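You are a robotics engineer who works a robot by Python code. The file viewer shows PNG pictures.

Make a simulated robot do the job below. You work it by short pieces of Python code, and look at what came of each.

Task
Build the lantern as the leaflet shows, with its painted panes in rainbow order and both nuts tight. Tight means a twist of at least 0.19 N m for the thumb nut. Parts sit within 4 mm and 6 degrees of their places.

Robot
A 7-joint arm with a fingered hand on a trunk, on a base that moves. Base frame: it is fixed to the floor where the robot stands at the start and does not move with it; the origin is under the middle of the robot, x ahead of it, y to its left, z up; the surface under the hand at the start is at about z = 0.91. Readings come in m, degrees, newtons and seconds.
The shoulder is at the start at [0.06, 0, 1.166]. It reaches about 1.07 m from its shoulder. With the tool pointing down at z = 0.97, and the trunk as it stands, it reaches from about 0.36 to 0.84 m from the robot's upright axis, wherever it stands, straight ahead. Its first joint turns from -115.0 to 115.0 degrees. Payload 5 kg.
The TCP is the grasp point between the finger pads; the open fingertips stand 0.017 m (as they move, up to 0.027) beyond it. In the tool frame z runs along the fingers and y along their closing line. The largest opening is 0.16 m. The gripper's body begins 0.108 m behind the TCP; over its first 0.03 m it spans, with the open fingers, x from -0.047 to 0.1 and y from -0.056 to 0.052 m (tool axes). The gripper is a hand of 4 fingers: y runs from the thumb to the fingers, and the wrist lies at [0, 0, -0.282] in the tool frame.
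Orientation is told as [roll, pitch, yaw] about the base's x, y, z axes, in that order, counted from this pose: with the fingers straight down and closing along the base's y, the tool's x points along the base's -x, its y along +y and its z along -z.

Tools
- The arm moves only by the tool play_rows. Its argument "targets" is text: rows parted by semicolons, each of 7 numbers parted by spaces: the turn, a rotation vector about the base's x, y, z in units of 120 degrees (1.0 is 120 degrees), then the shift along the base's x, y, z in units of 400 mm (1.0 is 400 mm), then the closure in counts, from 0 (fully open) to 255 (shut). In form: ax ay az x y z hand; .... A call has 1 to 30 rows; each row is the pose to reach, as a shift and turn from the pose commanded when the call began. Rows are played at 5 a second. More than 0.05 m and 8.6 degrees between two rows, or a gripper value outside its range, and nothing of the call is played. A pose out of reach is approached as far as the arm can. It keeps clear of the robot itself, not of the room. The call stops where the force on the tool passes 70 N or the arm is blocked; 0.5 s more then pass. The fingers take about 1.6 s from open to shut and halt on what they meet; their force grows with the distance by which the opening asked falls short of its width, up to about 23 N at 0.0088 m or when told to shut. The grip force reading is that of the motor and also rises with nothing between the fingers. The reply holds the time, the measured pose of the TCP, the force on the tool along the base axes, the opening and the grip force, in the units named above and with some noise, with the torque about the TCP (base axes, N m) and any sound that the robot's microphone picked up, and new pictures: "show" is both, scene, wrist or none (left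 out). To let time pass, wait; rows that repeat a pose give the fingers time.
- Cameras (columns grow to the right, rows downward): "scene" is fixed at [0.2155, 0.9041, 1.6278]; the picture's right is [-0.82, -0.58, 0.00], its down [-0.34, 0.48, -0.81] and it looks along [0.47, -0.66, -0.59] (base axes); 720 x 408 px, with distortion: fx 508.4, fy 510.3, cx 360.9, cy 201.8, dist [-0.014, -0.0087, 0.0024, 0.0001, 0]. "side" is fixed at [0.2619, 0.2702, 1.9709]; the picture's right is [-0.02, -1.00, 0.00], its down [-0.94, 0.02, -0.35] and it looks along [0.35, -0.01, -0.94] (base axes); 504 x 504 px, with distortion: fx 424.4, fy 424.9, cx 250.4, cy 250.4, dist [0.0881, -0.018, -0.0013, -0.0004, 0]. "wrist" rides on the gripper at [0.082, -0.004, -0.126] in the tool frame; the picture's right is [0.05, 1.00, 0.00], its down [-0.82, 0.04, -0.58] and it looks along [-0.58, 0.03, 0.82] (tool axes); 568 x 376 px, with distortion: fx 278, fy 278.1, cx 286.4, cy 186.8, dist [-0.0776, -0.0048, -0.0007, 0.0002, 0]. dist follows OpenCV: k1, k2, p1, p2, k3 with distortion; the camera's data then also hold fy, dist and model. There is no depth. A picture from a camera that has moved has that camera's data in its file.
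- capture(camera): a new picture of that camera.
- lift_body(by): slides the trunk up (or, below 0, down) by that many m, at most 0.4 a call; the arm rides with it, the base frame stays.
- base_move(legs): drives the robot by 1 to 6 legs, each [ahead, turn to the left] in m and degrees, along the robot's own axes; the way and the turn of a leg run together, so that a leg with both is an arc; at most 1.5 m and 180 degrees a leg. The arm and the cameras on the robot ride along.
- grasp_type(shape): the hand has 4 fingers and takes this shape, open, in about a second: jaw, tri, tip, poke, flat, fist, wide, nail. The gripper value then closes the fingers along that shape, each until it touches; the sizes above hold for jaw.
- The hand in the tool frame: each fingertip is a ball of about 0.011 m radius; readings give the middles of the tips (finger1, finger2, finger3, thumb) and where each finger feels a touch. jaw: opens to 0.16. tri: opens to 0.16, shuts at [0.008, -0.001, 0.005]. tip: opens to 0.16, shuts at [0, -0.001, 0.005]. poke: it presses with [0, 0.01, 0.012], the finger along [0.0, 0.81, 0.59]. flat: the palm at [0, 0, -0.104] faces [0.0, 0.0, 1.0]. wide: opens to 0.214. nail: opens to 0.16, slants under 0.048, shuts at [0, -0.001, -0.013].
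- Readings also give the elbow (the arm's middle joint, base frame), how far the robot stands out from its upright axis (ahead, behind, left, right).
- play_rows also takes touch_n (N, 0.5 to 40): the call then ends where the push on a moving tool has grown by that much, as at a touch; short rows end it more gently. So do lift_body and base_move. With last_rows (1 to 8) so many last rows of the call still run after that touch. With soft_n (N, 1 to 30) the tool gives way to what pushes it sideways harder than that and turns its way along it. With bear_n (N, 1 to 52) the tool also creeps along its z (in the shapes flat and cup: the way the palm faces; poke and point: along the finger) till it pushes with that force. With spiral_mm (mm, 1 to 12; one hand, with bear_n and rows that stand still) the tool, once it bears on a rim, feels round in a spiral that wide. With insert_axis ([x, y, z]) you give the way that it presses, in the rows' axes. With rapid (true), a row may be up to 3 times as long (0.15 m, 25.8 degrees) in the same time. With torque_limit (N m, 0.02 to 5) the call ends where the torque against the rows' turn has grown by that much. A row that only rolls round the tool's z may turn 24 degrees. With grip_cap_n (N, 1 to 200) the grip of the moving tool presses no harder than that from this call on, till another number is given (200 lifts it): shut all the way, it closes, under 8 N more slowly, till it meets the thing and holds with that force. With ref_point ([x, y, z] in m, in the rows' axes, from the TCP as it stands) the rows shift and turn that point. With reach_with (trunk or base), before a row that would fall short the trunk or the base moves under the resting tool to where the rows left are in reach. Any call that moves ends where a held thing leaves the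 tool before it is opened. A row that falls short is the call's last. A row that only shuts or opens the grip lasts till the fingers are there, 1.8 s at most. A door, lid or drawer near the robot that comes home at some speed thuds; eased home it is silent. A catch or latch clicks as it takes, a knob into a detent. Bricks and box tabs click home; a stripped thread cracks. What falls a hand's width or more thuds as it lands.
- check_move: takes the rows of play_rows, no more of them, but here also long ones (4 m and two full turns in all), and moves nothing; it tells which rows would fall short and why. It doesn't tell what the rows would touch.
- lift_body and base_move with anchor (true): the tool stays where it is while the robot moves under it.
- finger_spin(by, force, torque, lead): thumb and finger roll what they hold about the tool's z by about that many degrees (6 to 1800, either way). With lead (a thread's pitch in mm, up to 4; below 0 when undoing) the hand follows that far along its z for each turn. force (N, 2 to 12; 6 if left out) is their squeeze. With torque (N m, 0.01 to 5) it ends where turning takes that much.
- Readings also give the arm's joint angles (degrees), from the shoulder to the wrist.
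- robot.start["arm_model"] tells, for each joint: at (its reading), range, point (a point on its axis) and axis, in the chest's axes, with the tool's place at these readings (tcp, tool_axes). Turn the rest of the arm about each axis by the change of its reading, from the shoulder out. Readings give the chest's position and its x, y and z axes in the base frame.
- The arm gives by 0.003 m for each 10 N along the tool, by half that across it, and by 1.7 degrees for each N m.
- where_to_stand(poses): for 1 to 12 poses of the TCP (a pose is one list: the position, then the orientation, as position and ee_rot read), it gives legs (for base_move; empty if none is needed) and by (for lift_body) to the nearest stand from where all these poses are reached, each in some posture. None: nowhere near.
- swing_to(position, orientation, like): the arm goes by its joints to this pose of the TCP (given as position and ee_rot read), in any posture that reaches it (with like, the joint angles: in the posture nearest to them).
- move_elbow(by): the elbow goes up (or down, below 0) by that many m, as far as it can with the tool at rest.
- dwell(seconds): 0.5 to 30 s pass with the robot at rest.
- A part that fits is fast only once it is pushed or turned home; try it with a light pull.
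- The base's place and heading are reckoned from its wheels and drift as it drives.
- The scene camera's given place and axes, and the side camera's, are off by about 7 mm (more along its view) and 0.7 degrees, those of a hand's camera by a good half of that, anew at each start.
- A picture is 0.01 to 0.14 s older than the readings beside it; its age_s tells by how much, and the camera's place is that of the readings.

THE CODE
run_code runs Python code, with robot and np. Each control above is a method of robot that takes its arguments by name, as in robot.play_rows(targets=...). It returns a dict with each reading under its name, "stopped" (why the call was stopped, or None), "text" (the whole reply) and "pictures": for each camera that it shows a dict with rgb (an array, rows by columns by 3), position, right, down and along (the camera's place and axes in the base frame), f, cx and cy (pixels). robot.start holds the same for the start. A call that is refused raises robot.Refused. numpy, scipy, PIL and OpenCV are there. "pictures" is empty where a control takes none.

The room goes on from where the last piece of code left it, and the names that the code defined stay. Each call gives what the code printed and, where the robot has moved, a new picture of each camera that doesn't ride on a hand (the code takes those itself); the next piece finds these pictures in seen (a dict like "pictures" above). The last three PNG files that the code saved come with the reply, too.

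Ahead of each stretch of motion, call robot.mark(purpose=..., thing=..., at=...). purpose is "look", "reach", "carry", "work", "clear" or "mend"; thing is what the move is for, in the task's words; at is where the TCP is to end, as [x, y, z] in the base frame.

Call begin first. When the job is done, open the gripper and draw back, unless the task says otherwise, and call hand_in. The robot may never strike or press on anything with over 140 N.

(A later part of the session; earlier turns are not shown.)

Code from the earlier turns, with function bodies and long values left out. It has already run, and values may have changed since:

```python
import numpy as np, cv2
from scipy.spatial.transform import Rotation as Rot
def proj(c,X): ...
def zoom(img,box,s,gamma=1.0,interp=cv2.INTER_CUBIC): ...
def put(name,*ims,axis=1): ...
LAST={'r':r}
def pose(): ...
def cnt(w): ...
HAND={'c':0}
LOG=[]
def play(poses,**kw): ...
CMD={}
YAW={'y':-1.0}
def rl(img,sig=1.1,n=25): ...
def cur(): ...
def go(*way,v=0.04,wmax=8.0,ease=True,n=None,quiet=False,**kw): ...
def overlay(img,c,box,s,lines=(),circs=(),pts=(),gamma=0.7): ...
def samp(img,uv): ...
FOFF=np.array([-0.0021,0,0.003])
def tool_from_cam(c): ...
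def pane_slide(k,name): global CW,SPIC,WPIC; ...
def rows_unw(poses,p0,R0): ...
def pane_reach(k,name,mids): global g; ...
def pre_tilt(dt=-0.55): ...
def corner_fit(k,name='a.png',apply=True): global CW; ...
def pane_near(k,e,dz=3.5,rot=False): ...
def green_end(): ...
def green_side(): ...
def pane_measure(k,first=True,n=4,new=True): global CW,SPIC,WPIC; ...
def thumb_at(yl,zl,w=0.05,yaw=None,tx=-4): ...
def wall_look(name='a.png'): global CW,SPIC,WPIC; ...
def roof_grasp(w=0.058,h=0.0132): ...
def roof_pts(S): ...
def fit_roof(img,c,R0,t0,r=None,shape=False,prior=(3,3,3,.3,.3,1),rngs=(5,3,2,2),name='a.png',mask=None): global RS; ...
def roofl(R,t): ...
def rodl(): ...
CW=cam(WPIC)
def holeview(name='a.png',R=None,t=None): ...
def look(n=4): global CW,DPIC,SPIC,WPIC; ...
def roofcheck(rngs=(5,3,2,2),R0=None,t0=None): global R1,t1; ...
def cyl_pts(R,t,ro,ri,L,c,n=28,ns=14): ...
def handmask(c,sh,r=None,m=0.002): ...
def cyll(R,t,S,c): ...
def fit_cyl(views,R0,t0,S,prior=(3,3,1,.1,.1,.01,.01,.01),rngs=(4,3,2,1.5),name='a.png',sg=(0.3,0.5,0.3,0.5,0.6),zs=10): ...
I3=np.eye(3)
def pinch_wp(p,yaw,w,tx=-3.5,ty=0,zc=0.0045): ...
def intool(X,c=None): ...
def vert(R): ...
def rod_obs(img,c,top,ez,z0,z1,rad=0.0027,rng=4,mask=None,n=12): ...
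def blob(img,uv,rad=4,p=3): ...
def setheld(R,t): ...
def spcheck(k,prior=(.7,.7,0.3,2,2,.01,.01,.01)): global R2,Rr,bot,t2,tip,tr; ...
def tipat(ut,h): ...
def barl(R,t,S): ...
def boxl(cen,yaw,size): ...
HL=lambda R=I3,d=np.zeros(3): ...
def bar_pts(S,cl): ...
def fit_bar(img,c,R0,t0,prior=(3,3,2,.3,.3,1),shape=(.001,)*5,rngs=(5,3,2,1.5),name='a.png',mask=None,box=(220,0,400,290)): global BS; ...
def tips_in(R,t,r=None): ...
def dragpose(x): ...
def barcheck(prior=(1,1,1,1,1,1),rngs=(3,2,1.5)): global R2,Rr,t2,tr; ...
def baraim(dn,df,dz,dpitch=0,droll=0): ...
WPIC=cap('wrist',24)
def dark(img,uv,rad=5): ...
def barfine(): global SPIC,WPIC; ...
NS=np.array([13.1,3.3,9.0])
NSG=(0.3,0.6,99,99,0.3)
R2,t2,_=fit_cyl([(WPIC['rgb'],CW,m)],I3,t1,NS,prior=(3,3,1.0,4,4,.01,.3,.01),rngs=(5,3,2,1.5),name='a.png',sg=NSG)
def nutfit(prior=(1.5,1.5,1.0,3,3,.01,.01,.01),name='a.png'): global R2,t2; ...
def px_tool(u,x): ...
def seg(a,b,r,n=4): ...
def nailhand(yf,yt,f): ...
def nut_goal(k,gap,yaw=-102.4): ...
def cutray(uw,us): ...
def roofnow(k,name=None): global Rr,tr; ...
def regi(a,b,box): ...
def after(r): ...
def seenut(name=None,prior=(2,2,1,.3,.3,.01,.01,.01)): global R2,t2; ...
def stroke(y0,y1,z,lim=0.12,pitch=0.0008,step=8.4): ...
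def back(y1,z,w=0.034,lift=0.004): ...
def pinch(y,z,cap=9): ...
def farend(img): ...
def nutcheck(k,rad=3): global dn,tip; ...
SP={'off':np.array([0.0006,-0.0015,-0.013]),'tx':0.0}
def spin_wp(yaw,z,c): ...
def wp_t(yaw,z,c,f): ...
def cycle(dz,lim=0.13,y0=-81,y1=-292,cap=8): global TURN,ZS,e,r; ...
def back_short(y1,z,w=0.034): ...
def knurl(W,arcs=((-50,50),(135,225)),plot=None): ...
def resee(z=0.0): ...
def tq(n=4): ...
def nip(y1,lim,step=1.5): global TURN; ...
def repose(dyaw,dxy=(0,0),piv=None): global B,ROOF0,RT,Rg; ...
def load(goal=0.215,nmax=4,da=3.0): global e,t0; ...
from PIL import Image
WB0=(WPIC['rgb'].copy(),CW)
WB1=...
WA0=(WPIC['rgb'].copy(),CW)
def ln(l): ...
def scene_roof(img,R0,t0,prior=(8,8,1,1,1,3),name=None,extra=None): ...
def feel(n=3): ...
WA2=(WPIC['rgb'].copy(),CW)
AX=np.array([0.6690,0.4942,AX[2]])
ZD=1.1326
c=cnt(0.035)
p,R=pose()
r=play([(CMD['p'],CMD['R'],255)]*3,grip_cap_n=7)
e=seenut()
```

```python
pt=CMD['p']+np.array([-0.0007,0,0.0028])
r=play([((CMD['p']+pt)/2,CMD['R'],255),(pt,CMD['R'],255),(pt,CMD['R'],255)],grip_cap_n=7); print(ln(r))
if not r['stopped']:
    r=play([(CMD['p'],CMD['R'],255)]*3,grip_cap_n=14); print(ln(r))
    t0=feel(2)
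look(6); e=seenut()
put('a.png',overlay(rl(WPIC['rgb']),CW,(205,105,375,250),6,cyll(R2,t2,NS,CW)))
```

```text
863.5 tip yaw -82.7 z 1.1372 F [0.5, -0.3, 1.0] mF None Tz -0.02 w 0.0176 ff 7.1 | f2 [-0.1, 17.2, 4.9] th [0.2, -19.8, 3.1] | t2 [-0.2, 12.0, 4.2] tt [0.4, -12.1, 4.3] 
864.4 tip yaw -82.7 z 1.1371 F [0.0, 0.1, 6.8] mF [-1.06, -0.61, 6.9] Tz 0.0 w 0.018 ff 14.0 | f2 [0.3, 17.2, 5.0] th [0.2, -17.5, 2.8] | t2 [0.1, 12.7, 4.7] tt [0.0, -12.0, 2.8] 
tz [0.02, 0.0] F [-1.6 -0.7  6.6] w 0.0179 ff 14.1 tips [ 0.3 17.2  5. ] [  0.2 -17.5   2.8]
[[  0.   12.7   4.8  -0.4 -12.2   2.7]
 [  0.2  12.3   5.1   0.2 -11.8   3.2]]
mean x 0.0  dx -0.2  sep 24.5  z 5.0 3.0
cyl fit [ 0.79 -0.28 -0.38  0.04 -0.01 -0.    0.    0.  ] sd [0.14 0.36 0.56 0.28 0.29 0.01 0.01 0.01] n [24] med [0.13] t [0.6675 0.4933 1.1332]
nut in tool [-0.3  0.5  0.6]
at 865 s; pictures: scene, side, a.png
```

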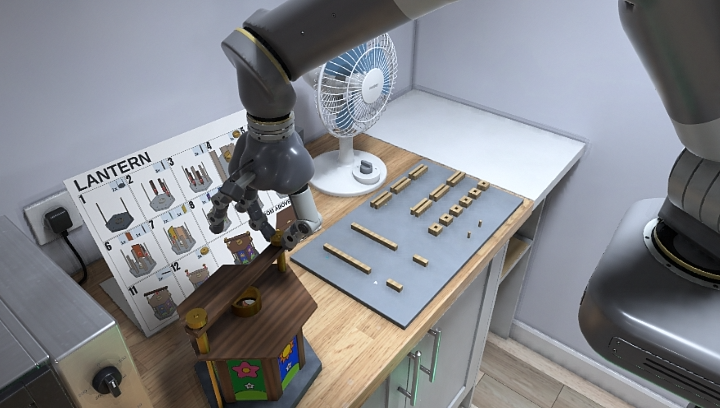

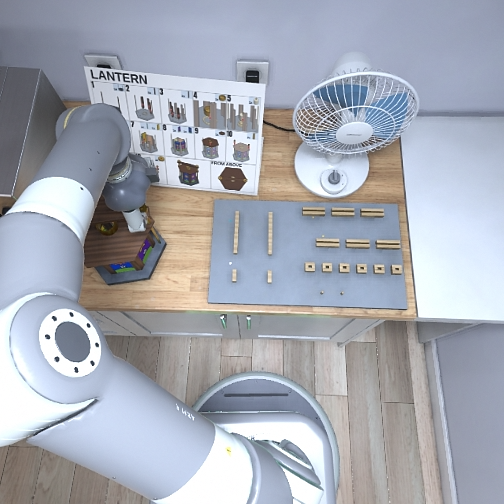

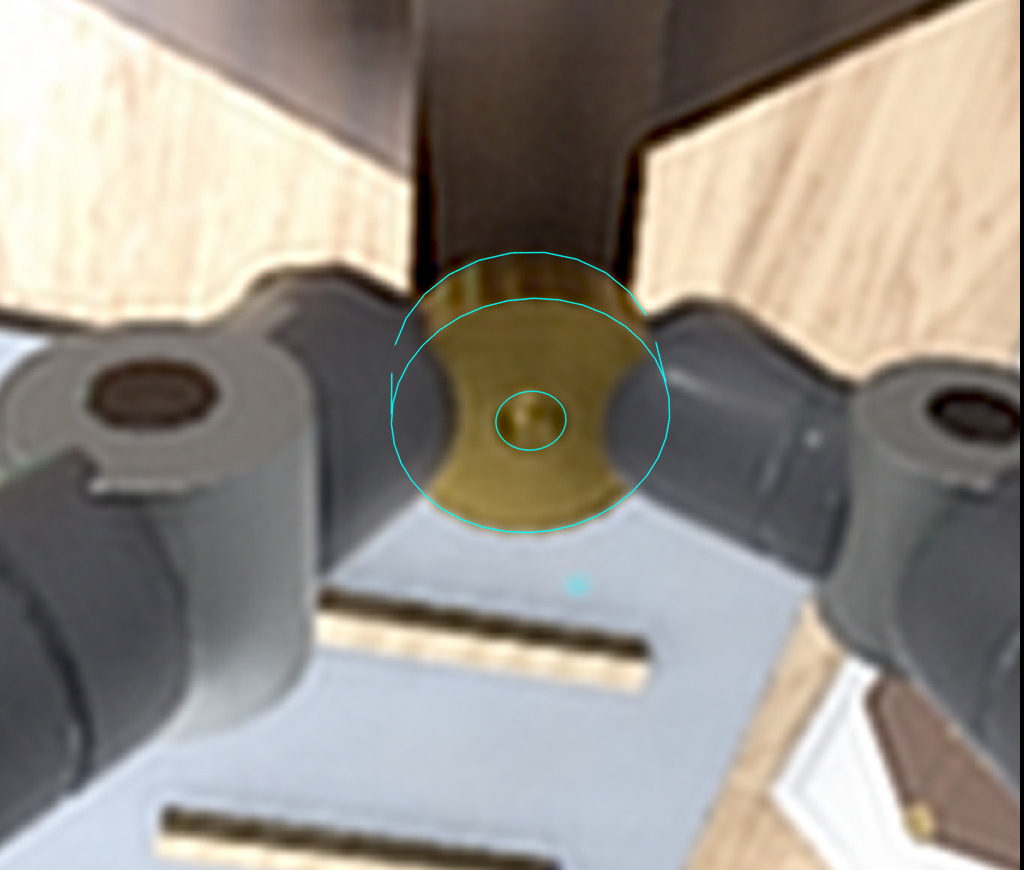

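```python
pt=CMD['p']+np.array([-0.0004,0,-0.0005])
r=play([(pt,CMD['R'],255)]*3,grip_cap_n=20); print(ln(r))
ok=(not r['stopped']) and abs(r['force'][1])<3.5 and r['grip_width']>0.015 and r.get('touch') and r['touch'][1] and r['touch'][3]
if ok:
    r=nip(cur()[3]-6,0.25,step=2); print(ln(r))
    t0=feel(3)
look(6); e=seenut()
put('a.png',overlay(rl(WPIC['rgb']),CW,(205,105,375,250),6,cyll(R2,t2,NS,CW)))
```

```text
866.0 tip yaw -82.7 z 1.1368 F [0.5, -0.4, 1.9] mF [-0.32, -0.01, 4.46] Tz 0.0 w 0.0183 ff 20.2 | f2 [0.3, 17.2, 5.0] th [-0.4, -17.7, 1.6] | t2 [-0.1, 12.1, 4.2] tt [0.1, -10.9, 3.1] 
{'stopped': None, 'time': 867.1, 'position': [0.6675, 0.4962, 1.137], 'ee_rot': [2.8, -0.2, -88.7], 'force': [-0.9, -0.2, 1.1], 'torque': [0.02, -0.04, 0.02], 'grip_width': 0.0182, 'finger_force': 19.7}
[None, [0.0005, 0.0116, 0.0048], None, [0.0005, -0.0112, 0.0029]] None turned 6.0
867.1 tip yaw -88.7 z 1.137 F [-0.9, -0.2, 1.1] mF None Tz 0.02 w 0.0182 ff 19.7 | f2 [0.3, 17.2, 5.0] th [-0.4, -17.7, 1.6] | t2 [0.5, 11.6, 4.8] tt [0.5, -11.2, 2.9] 
tz [-0.01, 0.0, 0.13] F [-1.3 -0.4  7.2] w 0.0187 ff 20.2 tips [ 0.3 17.9  5.2] [ -0.4 -17.7   1.6]
[[  0.6  13.    4.6   0.  -11.7   2.9]
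 [  0.3  12.3   5.2   0.4 -12.    2.9]]
mean x 0.3  dx -0.2  sep 24.5  z 4.9 2.9
cyl fit [ 0.21 -0.11 -0.8   0.07 -0.04 -0.    0.    0.  ] sd [0.13 0.39 0.58 0.28 0.29 0.01 0.01 0.01] n [27] med [0.23] t [0.6679 0.4933 1.1322]
nut in tool [-0.4  0.7  1.4]
at 869 s; pictures: scene, side, a.png
```

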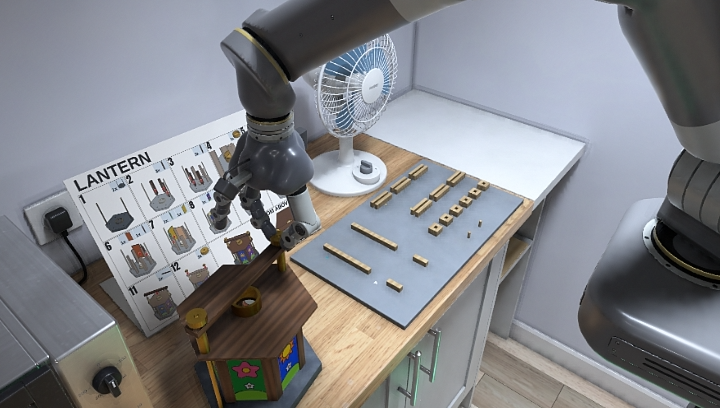

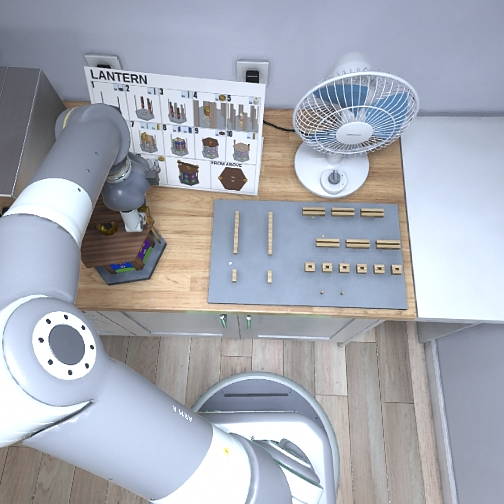

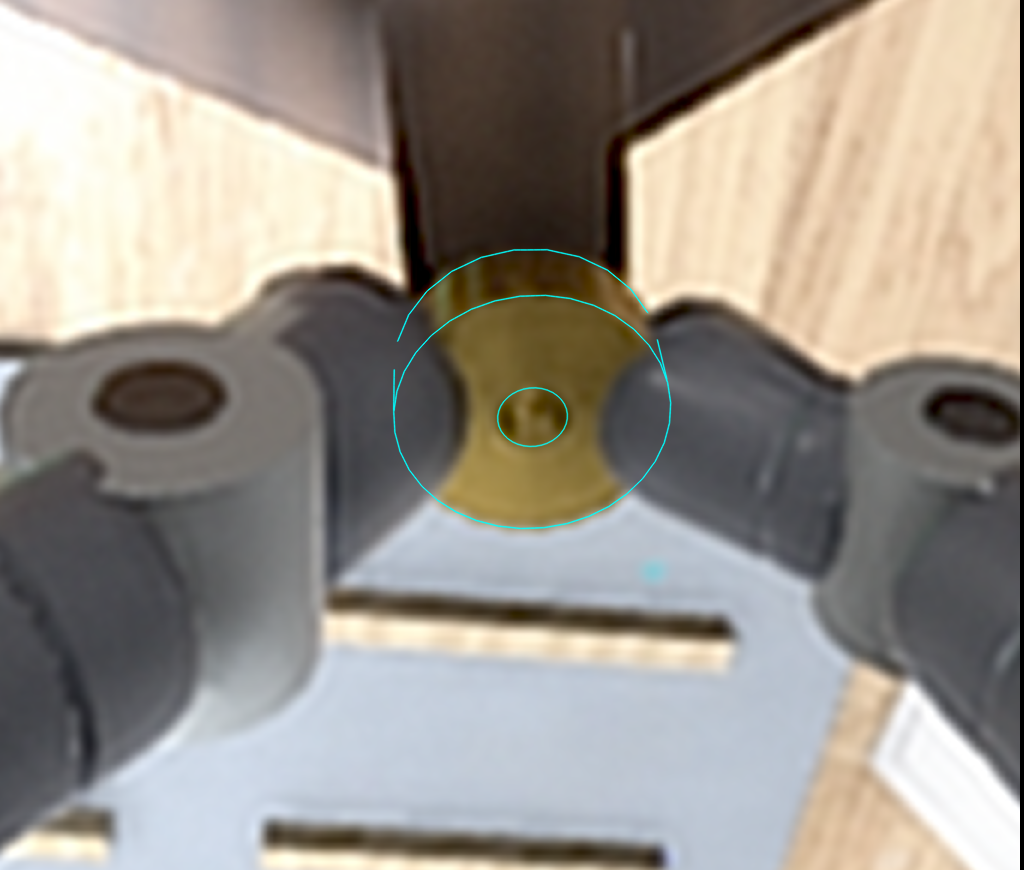

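```python
def stripes(img,c,t,dz=(-0.0075,-0.002),ang=(-65,65)):
    p,Rt=tool_from_cam(c); ex=Rt[:,0].copy(); ex[2]=0; ex/=np.linalg.norm(ex); ey=np.cross([0,0,1],ex)
    th=np.radians(np.arange(ang[0],ang[1]+.1,0.5)); zz=np.linspace(dz[1],dz[0],12)
    P=t+zz[:,None,None]*np.array([0,0,1.])+0.0129*(np.cos(th)[None,:,None]*ex+np.sin(th)[None,:,None]*ey)
    v=samp(img,proj(c,P.reshape(-1,3)).reshape(len(zz),len(th),2)); return np.degrees(th),v
def showstr(items,name='b.png'):
    import matplotlib; matplotlib.use('Agg'); import matplotlib.pyplot as plt
    fig,ax=plt.subplots(2,1,figsize=(11,7)); ims=[]
    for lab,(img,c,t) in items:
        th,v=stripes(img,c,t); g=v[...,:2].sum(-1).mean(0); ax[0].plot(th,g,label=lab); ims.append(v/v.max())
    ax[0].legend(); ax[0].grid(); ax[0].set_xlim(th[0],th[-1]); ax[1].imshow(np.concatenate(ims).clip(0,1),aspect='auto',extent=(th[0],th[-1],0,1)); fig.tight_layout(); fig.savefig(name,dpi=90); plt.close(fig)
look(12); e=seenut(); K=[('%.1f'%cur()[3],(WPIC['rgb'].copy(),CW,t2.copy()))]
r=nip(cur()[3]-8,0.25,step=2); print(ln(r))
t0=feel(3); look(12); e=seenut(); K.append(('%.1f'%cur()[3],(WPIC['rgb'].copy(),CW,t2.copy())))
try: showstr(K)
except Exception as ex: print(ex)
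put('a.png',*[zoom(rl(k[1][0]),(255,135,335,205),8,0.7) for k in K])
```

```text
cyl fit [ 0.06 -0.06 -0.11 -0.    0.   -0.    0.    0.  ] sd [0.12 0.37 0.56 0.28 0.29 0.01 0.01 0.01] n [27] med [0.12] t [0.6679 0.4932 1.1321]
nut in tool [-0.5  0.8  1.5]
{'stopped': None, 'time': 869.9, 'position': [0.6675, 0.4957, 1.1371], 'ee_rot': [2.8, -0.1, -97.0], 'force': [-2.3, -0.2, 9.2], 'torque': [-0.04, 0.05, 0.04], 'grip_width': 0.0186, 'finger_force': 19.8}
[None, [0.0006, 0.012, 0.0049], None, [-0.0006, -0.0112, 0.0031]] None turned 8.0
869.9 tip yaw -97.0 z 1.1371 F [-2.3, -0.2, 9.2] mF None Tz 0.04 w 0.0186 ff 19.8 | f2 [0.3, 17.9, 5.2] th [-0.4, -17.7, 1.6] | t2 [0.6, 12.0, 4.9] tt [-0.6, -11.2, 3.1] 
tz [0.01, -0.01, 0.01] F [-1.3 -0.9  7.1] w 0.0187 ff 20.1 tips [ 0.3 17.9  5.2] [ -0.4 -17.7   1.6]
[[  0.4  12.7   5.3  -0.4 -11.    3.5]
 [ -0.1  13.1   5.4   0.3 -10.3   2.6]
 [  0.4  12.    5.2  -0.2 -10.7   2.6]]
mean x 0.1  dx -0.3  sep 23.3  z 5.3 2.9
cyl fit [-0.14 -0.29 -0.27  0.01 -0.08 -0.    0.    0.  ] sd [0.1  0.37 0.56 0.28 0.29 0.01 0.01 0.01] n [26] med [0.14] t [0.6681 0.4927 1.1328]
nut in tool [-0.8  0.6  1.8]
No module named 'matplotlib'
at 871 s; pictures: scene, side, a.png
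```

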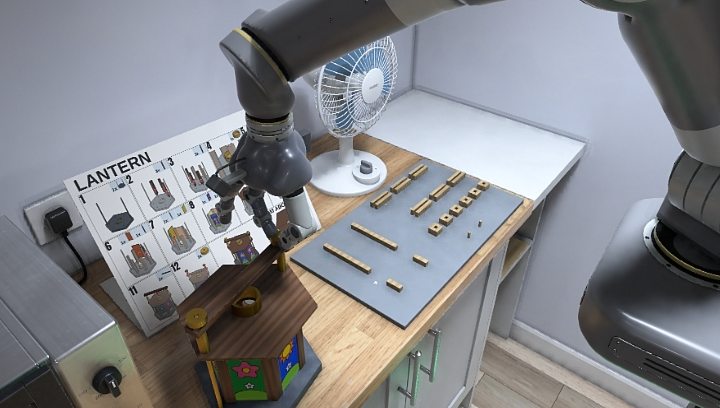

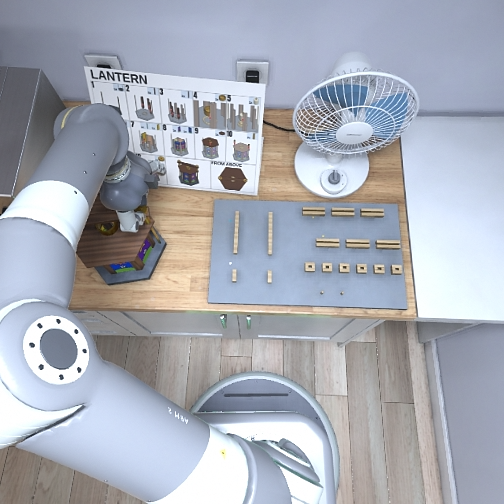

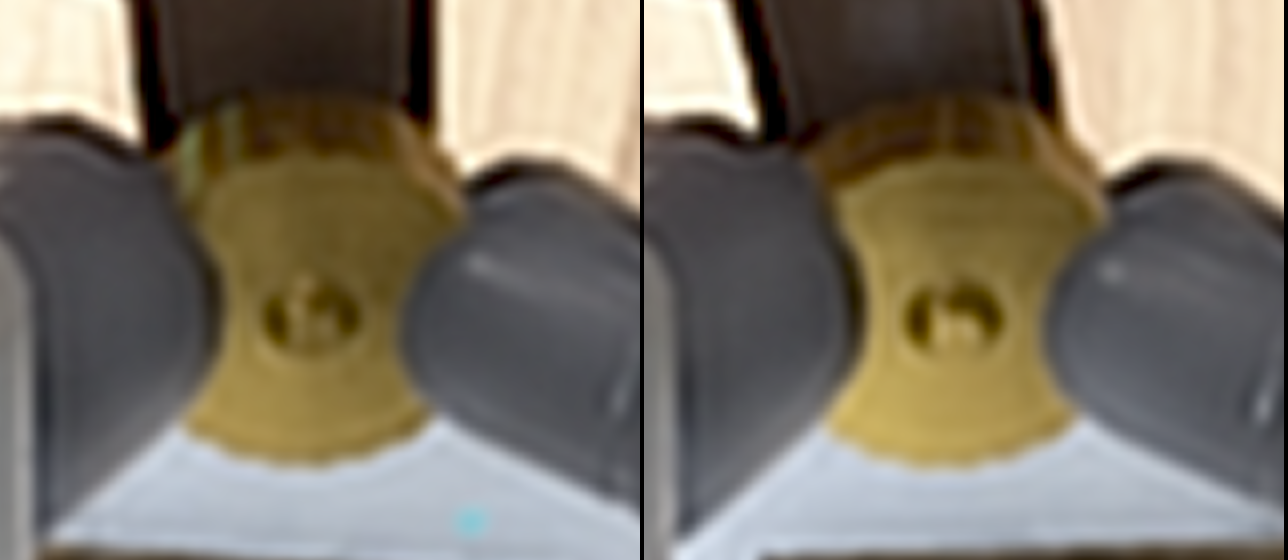

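```python
def rim(img,c,t,arc=(138,222),dz=0):
    p,Rt=tool_from_cam(c); ex=Rt[:,0].copy(); ex[2]=0; ex/=np.linalg.norm(ex); ey=np.cross([0,0,1],ex)
    th=np.radians(np.arange(arc[0],arc[1]+.1,0.5)); rr=np.arange(11.0,15.2,0.05)*1e-3
    P=t+[0,0,dz]+rr[:,None,None]*(np.cos(th)[None,:,None]*ex+np.sin(th)[None,:,None]*ey)
    v=samp(img,proj(c,P.reshape(-1,3)).reshape(len(rr),len(th),2))
    g=v[...,2] if True else v.sum(-1); gr=np.gradient(g,axis=0).mean(1); s=(g*gr[:,None]).sum(0)/(gr@gr)*0.05
    s=s-np.polyval(np.polyfit(th-np.pi,s,3),th-np.pi); return th,s,v
def rimshow(items,name='b.png',arc=(138,222)):
    W=1000; ims=[]
    for lab,(img,c,t) in items:
        th,s,v=rim(img,c,t,arc); w=np.hanning(len(th))**0.5
        A={n:(s*w*np.exp(-1j*n*(th-np.pi))).sum()/w.sum()*2 for n in range(14,41)}; nb=max(A,key=lambda n:abs(A[n]))
        print(lab,'best n',nb,'amp %.3f'%abs(A[nb]),{n:(round(abs(A[n]),3),round(-np.degrees(np.angle(A[n]))/n,1)) for n in(18,20,24,28)})
        im=cv2.resize(np.uint8(np.clip(v,0,255)),(W,130)); pl=np.full((130,W,3),255,np.uint8)
        cv2.polylines(pl,[np.int32(np.c_[np.linspace(0,W,len(s)),65-s*300])],False,(0,0,0),2); cv2.line(pl,(W//2,0),(W//2,130),(255,0,0),1); cv2.putText(pl,lab,(5,20),0,0.6,(0,0,255),1); ims+= [im,pl]
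    Image.fromarray(np.concatenate(ims)).save(name)
rimshow(K)
```

```text
-89.0 best n 25 amp 0.064 {18: (np.float64(0.026), np.float64(-8.5)), 20: (np.float64(0.002), np.float64(-4.5)), 24: (np.float64(0.062), np.float64(0.3)), 28: (np.float64(0.034), np.float64(0.4))}
-97.0 best n 24 amp 0.073 {18: (np.float64(0.015), np.float64(3.8)), 20: (np.float64(0.038), np.float64(1.2)), 24: (np.float64(0.073), np.float64(0.5)), 28: (np.float64(0.025), np.float64(0.7))}
at 871 s; pictures: b.png
```

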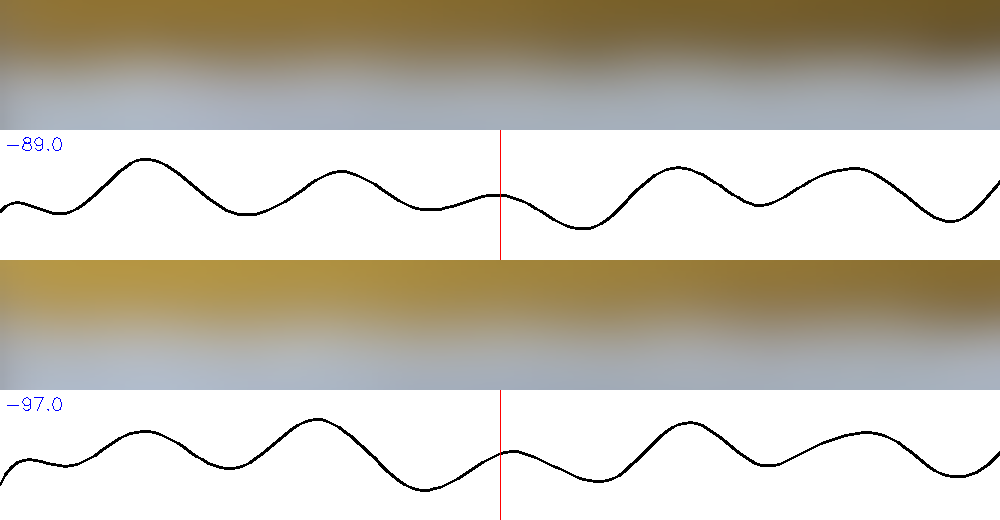

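```python
import io,contextlib
def nutin(img,c,e0):
    p,Rt=tool_from_cam(c); t=p+Rt@(FOFF+np.array(e0)*1e-3); m=handmask(c,img.shape,m=-0.001)
    with contextlib.redirect_stdout(io.StringIO()):
        for i in range(2): _,t,_=fit_cyl([(img,c,m)],I3,t,NS,prior=(2,2,1,.1,.1,.01,.01,.01),rngs=(4,3,2,1.5),name=None,sg=NSG)
    return t
IT=[('WA0 -57 notch',(*WA0,nutin(*WA0,(-1,-3.1,3.8)))),('WA2 -103.7',(*WA2,nutin(*WA2,(-0.8,-1.8,2.3)))),('WB0 -277.5',(*WB0,nutin(*WB0,(-.5,-.5,-3.1)))),('WB1 -277.5',(*WB1,nutin(*WB1,(-.5,-.5,-3.1))))]
rimshow(IT)
```

```text
WA0 -57 notch best n 14 amp 0.210 {18: (np.float64(0.158), np.float64(-7.4)), 20: (np.float64(0.101), np.float64(-4.8)), 24: (np.float64(0.054), np.float64(3.7)), 28: (np.float64(0.057), np.float64(4.2))}
WA2 -103.7 best n 24 amp 0.033 {18: (np.float64(0.018), np.float64(5.0)), 20: (np.float64(0.023), np.float64(4.4)), 24: (np.float64(0.033), np.float64(4.7)), 28: (np.float64(0.016), np.float64(4.7))}
WB0 -277.5 best n 24 amp 0.129 {18: (np.float64(0.039), np.float64(-2.8)), 20: (np.float64(0.033), np.float64(-6.4)), 24: (np.float64(0.129), np.float64(6.7)), 28: (np.float64(0.051), np.float64(5.2))}
WB1 -277.5 best n 25 amp 0.138 {18: (np.float64(0.016), np.float64(1.8)), 20: (np.float64(0.012), np.float64(3.5)), 24: (np.float64(0.125), np.float64(6.6)), 28: (np.float64(0.092), np.float64(5.7))}
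at 871 s; pictures: b.png
```

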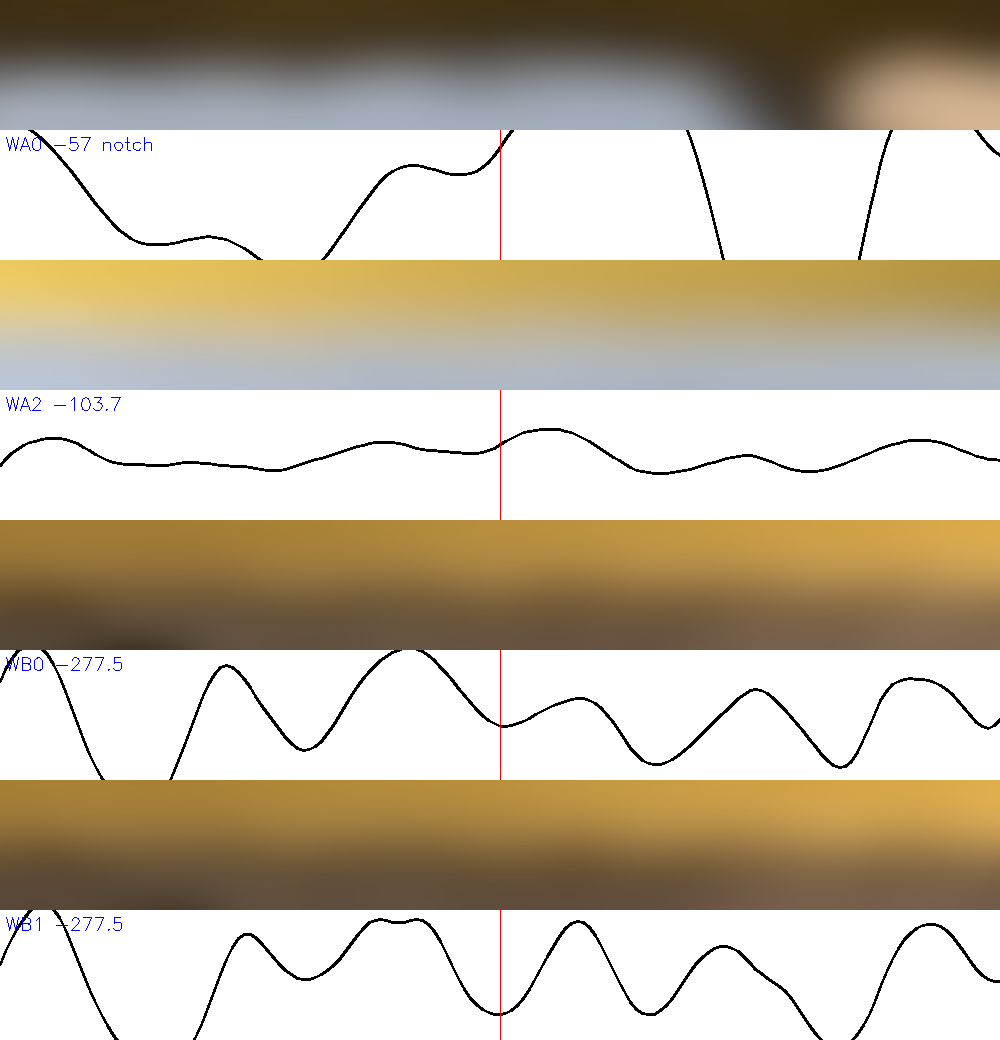

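```python
def phase():
    th,s,v=rim(WPIC['rgb'],CW,t2); w=np.hanning(len(th))**0.5; A=(s*w*np.exp(-24j*(th-np.pi))).sum()/w.sum()*2
    print('knurl phase %.1f amp %.3f'%(-np.degrees(np.angle(A))/24,abs(A))); return -np.degrees(np.angle(A))/24
def turn_rows(da,step=2,cnt_=255):
    p0,R0=CMD['p'].copy(),CMD['R'].copy(); ax=p0+R0@np.array([e[0],e[1],0])*1e-3; n=int(np.ceil(abs(da)/step)); rows=[]
    for a in np.linspace(0,da,n+1)[1:]:
        Q=Rot.from_euler('z',a,degrees=True).as_matrix(); rows.append((ax+Q@(p0-ax),Q@R0,cnt_))
    return rows
r=play([(CMD['p'],CMD['R'],255)]*3+turn_rows(-7,3.5),grip_cap_n=2); YAW['y']=cur()[3]; print(ln(r))
t0=feel(2); look(12); e=seenut(); phase()
put('a.png',overlay(rl(WPIC['rgb']),CW,(205,105,375,250),6,cyll(R2,t2,NS,CW)))
```

```text
872.8 tip yaw -103.8 z 1.1371 F [0.2, 0.3, 2.1] mF None Tz -0.01 w 0.0185 ff 1.6 | f2 [-0.2, 20.3, 6.3] th [-0.9, -21.3, 4.1] | t2 None tt None 
tz [-0.03, 0.09] F [-2.4 -0.1  7.6] w 0.0194 ff 2.0 tips [-0.2 20.3  6.3] [ -0.9 -21.3   4.1]
cyl fit [ 0.25  0.19  0.37 -0.1  -0.05  0.   -0.    0.  ] sd [0.1  0.37 0.55 0.28 0.29 0.01 0.01 0.01] n [29] med [0.23] t [0.6679 0.4941 1.1329]
nut in tool [-0.6  0.9  1.4]
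knurl phase 0.6 amp 0.043
at 874 s; pictures: scene, side, a.png
```

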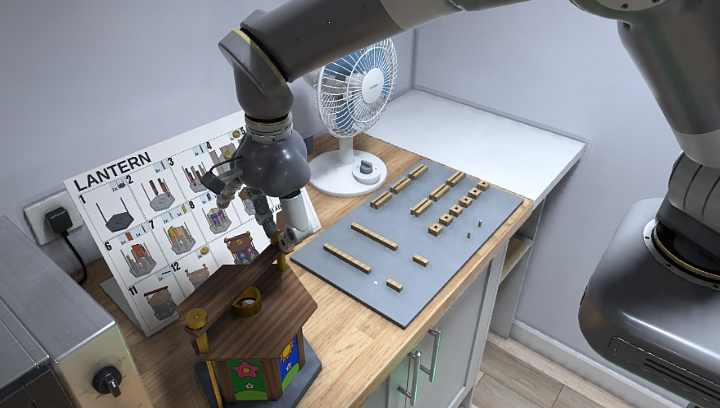

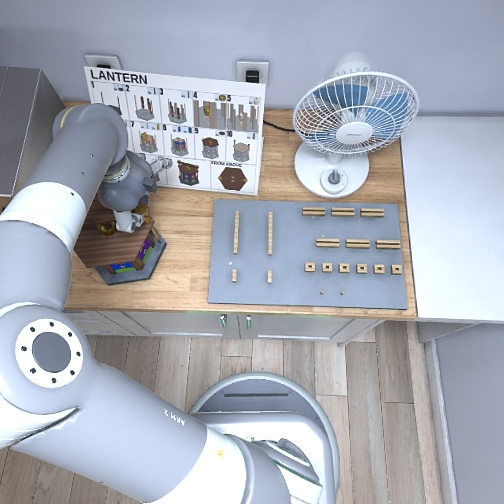

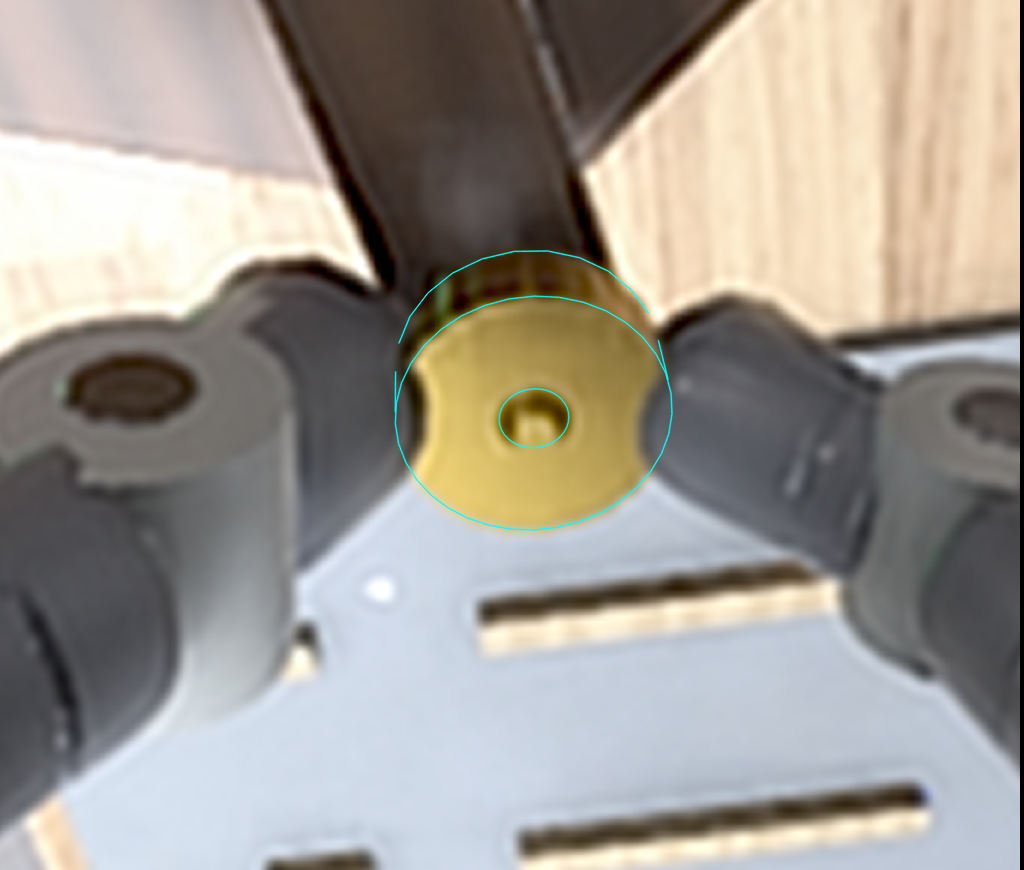

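```python
c=cnt(0.035); robot.mark(purpose="reach",thing="first thumb nut",at=[float(x) for x in spin_wp(-66,1.135,0)[:3]])
r=play([(CMD['p'],CMD['R'],c)],grip_cap_n=200); print(ln(r))
look(12); e=seenut(); phase(); K=[('open %.1f'%cur()[3],(WPIC['rgb'].copy(),CW,t2.copy()))]
if r['grip_width']>0.03 and not r['stopped']:
    AX=np.array([0.6690,0.4938,AX[2]])
    r=go(spin_wp(-85,1.1355,c),spin_wp(-66,1.1350,c)); print(ln(r))
    look(12); e=resee(0.001); e=seenut(); phase(); p,R=pose(); print(p-CMD['p'],p+R@e*1e-3); K.append(('open %.1f'%cur()[3],(WPIC['rgb'].copy(),CW,t2.copy())))
rimshow(K,arc=(100,260))
put('a.png',*[zoom(rl(k[1][0]),(250,135,335,205),7,0.7) for k in K])
```

```text
875.9 tip yaw -104.0 z 1.1387 F [-0.6, -1.0, 0.1] mF [-0.01, -0.17, 0.55] Tz -0.01 w 0.0345 ff 0.0 | f2 [-0.3, 27.5, 6.5] th [-0.1, -29.7, 3.9] | t2 None tt None 
cyl fit [-0.24 -0.11 -0.5  -0.03 -0.02 -0.   -0.    0.  ] sd [0.07 0.29 0.44 0.27 0.28 0.01 0.01 0.01] n [39] med [0.19] t [0.6672 0.4936 1.1318]
nut in tool [-0.7  0.6  1.9]
knurl phase 1.6 amp 0.045
{'stopped': None, 'time': 877.8, 'position': [0.6686, 0.4945, 1.137], 'ee_rot': [2.8, -0.3, -66.1], 'force': [0.4, -0.1, 0.2], 'torque': [-0.01, -0.02, -0.03], 'grip_width': 0.0345, 'finger_force': 0.1}
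877.8 tip yaw -66.1 z 1.137 F [0.4, -0.1, 0.2] mF None Tz -0.03 w 0.0345 ff 0.1 | f2 [-0.3, 27.5, 6.5] th [-0.1, -29.7, 3.9] | t2 None tt None 
cyl fit [ 2.17 -0.35 -0.61 -0.16  0.14 -0.   -0.    0.  ] sd [0.16 0.25 0.44 0.28 0.28 0.01 0.01 0.01] n [31] med [0.12] t [0.6696 0.4926 1.1317]
nut in tool [-0.7 -0.2  1.7]
cyl fit [ 0.06 -0.1  -0.18 -0.19  0.14 -0.   -0.    0.  ] sd [0.16 0.25 0.44 0.28 0.28 0.01 0.01 0.01] n [31] med [0.12] t [0.6697 0.4925 1.1315]
nut in tool [-0.8 -0.2  1.9]
knurl phase -7.0 amp 0.073
[-0.0017  0.0001  0.002 ] [0.6688 0.4937 1.1351]
open -104.0 best n 25 amp 0.043 {18: (np.float64(0.006), np.float64(-4.4)), 20: (np.float64(0.013), np.float64(8.5)), 24: (np.float64(0.041), np.float64(1.0)), 28: (np.float64(0.006), np.float64(2.5))}
open -66.0 best n 14 amp 0.107 {18: (np.float64(0.079), np.float64(5.0)), 20: (np.float64(0.042), np.float64(7.1)), 24: (np.float64(0.048), np.float64(-6.6)), 28: (np.float64(0.015), np.float64(1.8))}
at 878 s; pictures: scene, side, b.png, a.png
```

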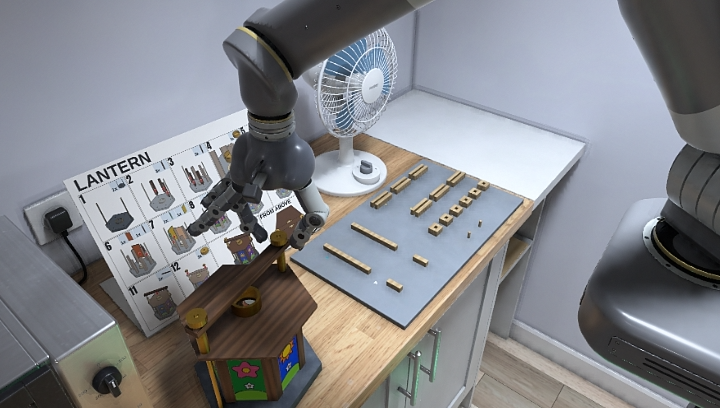

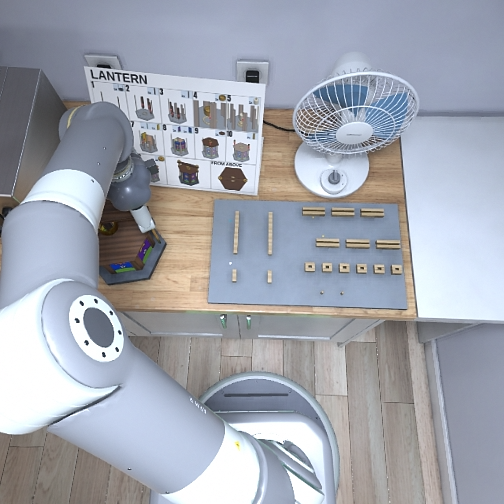

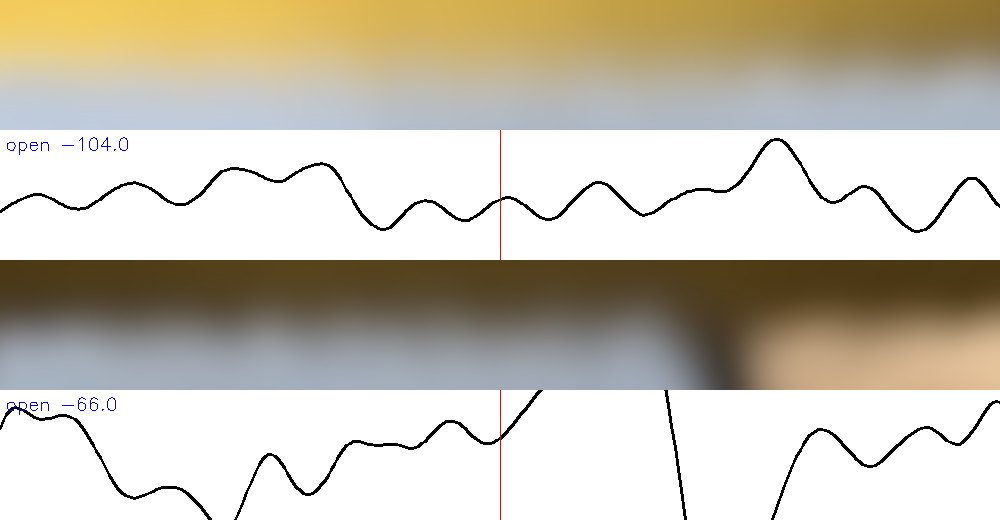

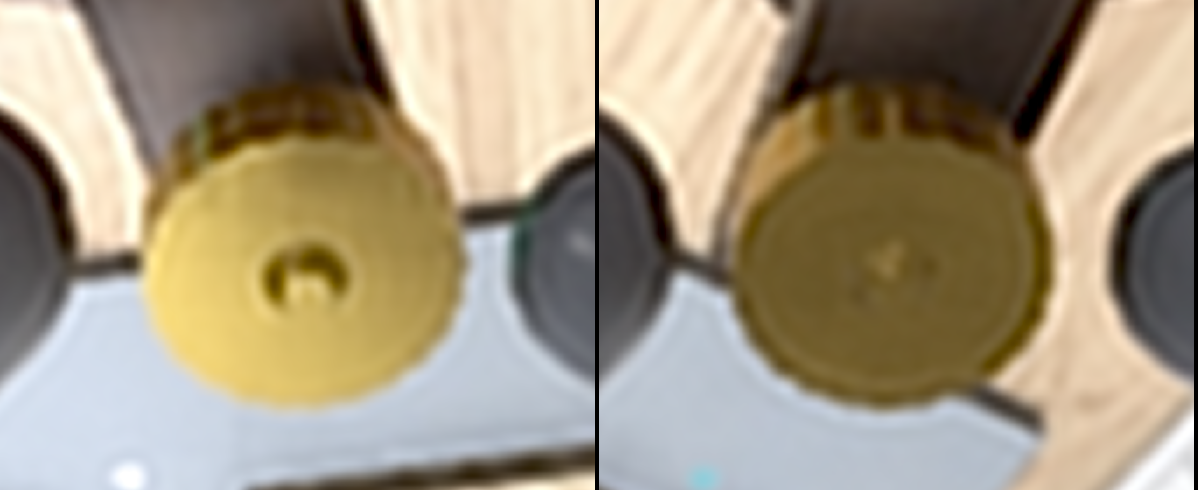

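```python
robot.mark(purpose="work",thing="first thumb nut",at=[float(x) for x in CMD['p']])
pt=CMD['p']+CMD['R']@np.array([-0.0003,0.0008,0.0012])
r=play([(pt,CMD['R'],255)]*6,grip_cap_n=13); print(ln(r))
t0=feel(3); look(12); e=seenut(); phase()
put('a.png',overlay(rl(WPIC['rgb']),CW,(205,105,375,250),6,cyll(R2,t2,NS,CW)))
```

```text
879.4 tip yaw -66.2 z 1.1385 F [-1.0, -0.6, 2.0] mF [-0.78, 0.02, 2.53] Tz 0.02 w 0.019 ff 12.6 | f2 [-0.3, 16.8, 4.0] th [0.7, -20.3, 3.4] | t2 [-0.3, 11.4, 4.1] tt [-0.1, -13.5, 3.0] 
tz [-0.01, -0.01, -0.01] F [-1.  -1.   6.9] w 0.0178 ff 13.2 tips [-0.3 16.8  4. ] [ -0.3 -19.5   3. ]
[[  0.2  12.3   5.   -0.2 -12.    3.1]
 [ -0.2  12.2   4.9  -0.1 -11.5   2.9]
 [  0.4  11.7   4.5   0.2 -13.    3.3]]
mean x 0.0  dx -0.2  sep 24.2  z 4.8 3.1
cyl fit [-0.21  0.84 -0.91  0.08  0.04 -0.    0.    0.  ] sd [0.24 0.32 0.59 0.29 0.29 0.01 0.01 0.01] n [21] med [0.11] t [0.6691 0.4935 1.1326]
nut in tool [ 0.  -0.1  2.8]
knurl phase 0.4 amp 0.043
at 881 s; pictures: scene, side, a.png
```

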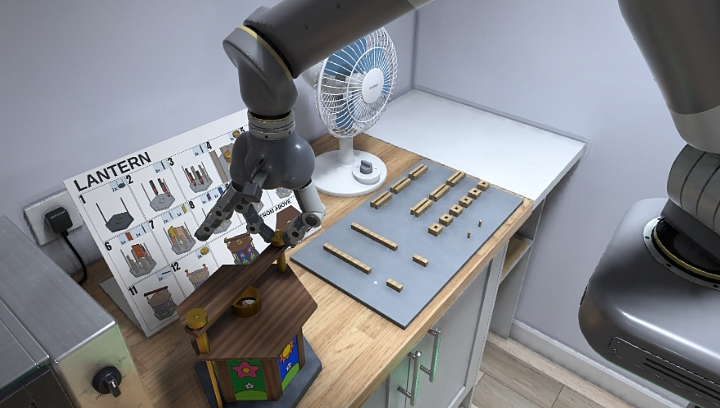

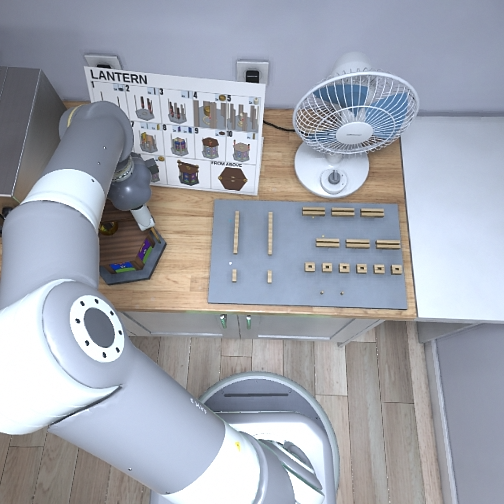

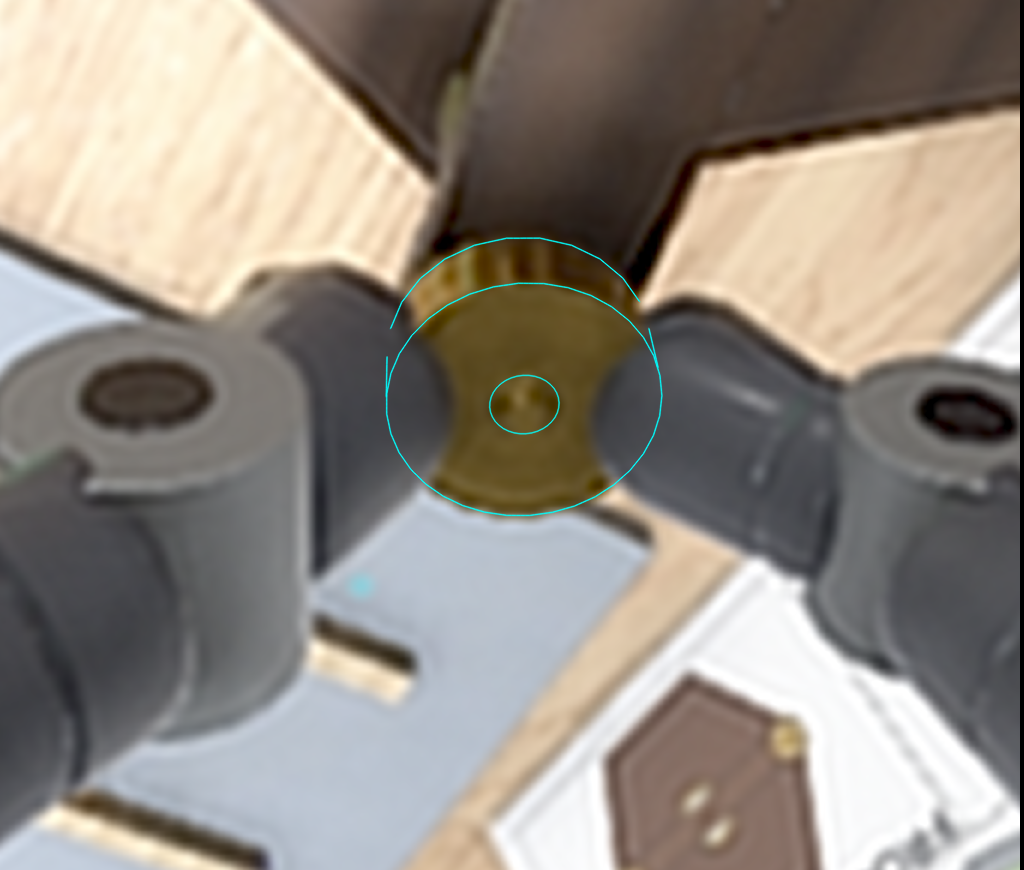

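```python
SPtip=dict(SP); SP['off']=np.array([0,-0.0020,-0.013]); AX=np.array([0.6697,0.4938,AX[2]])
robot.mark(purpose="reach",thing="first thumb nut",at=[float(x) for x in spin_wp(-69,1.119,0)[:3]])
r=robot.grasp_type(shape='nail'); LAST['r']=r; LOG.append(r); HAND['c']=0; print(ln(r)); print(pose()[0]-CMD['p'])
c=cnt(0.036)
r=play([(CMD['p'],CMD['R'],c)],grip_cap_n=200); print(ln(r))
look(8); e=resee(0.003); p,R=pose(); print(p-CMD['p'],p+R@e*1e-3)
put('a.png',overlay(rl(WPIC['rgb']),CW,(205,105,375,270),6,cyll(R2,t2,NS,CW)))
```

```text
882.0 nail yaw -66.2 z 1.1361 F [0.3, 0.6, 0.3] mF None Tz 0.0 w 0.159 ff 0.1 | f2 [-0.1, 82.3, 9.5] th [-0.1, -88.1, 6.9] | t2 None tt None 
[-0.0034  0.0007  0.0023]
885.0 nail yaw -66.2 z 1.136 F [-1.0, -0.3, -0.1] mF [0.09, 0.05, -0.11] Tz -0.03 w 0.0372 ff 0.0 | f2 [-0.5, 28.5, -11.5] th [0.6, -32.9, -14.1] | t2 None tt None 
cyl fit [ 1.26 -1.01  1.77 -0.19  0.03  0.    0.    0.  ] sd [0.15 0.25 0.43 0.28 0.28 0.01 0.01 0.01] n [36] med [0.2] t [0.669  0.4928 1.1321]
nut in tool [-0.9 -1.2  1.3]
[-0.003   0.0012  0.0022] [0.6676 0.4943 1.1347]
at 885 s; pictures: scene, side, a.png
```

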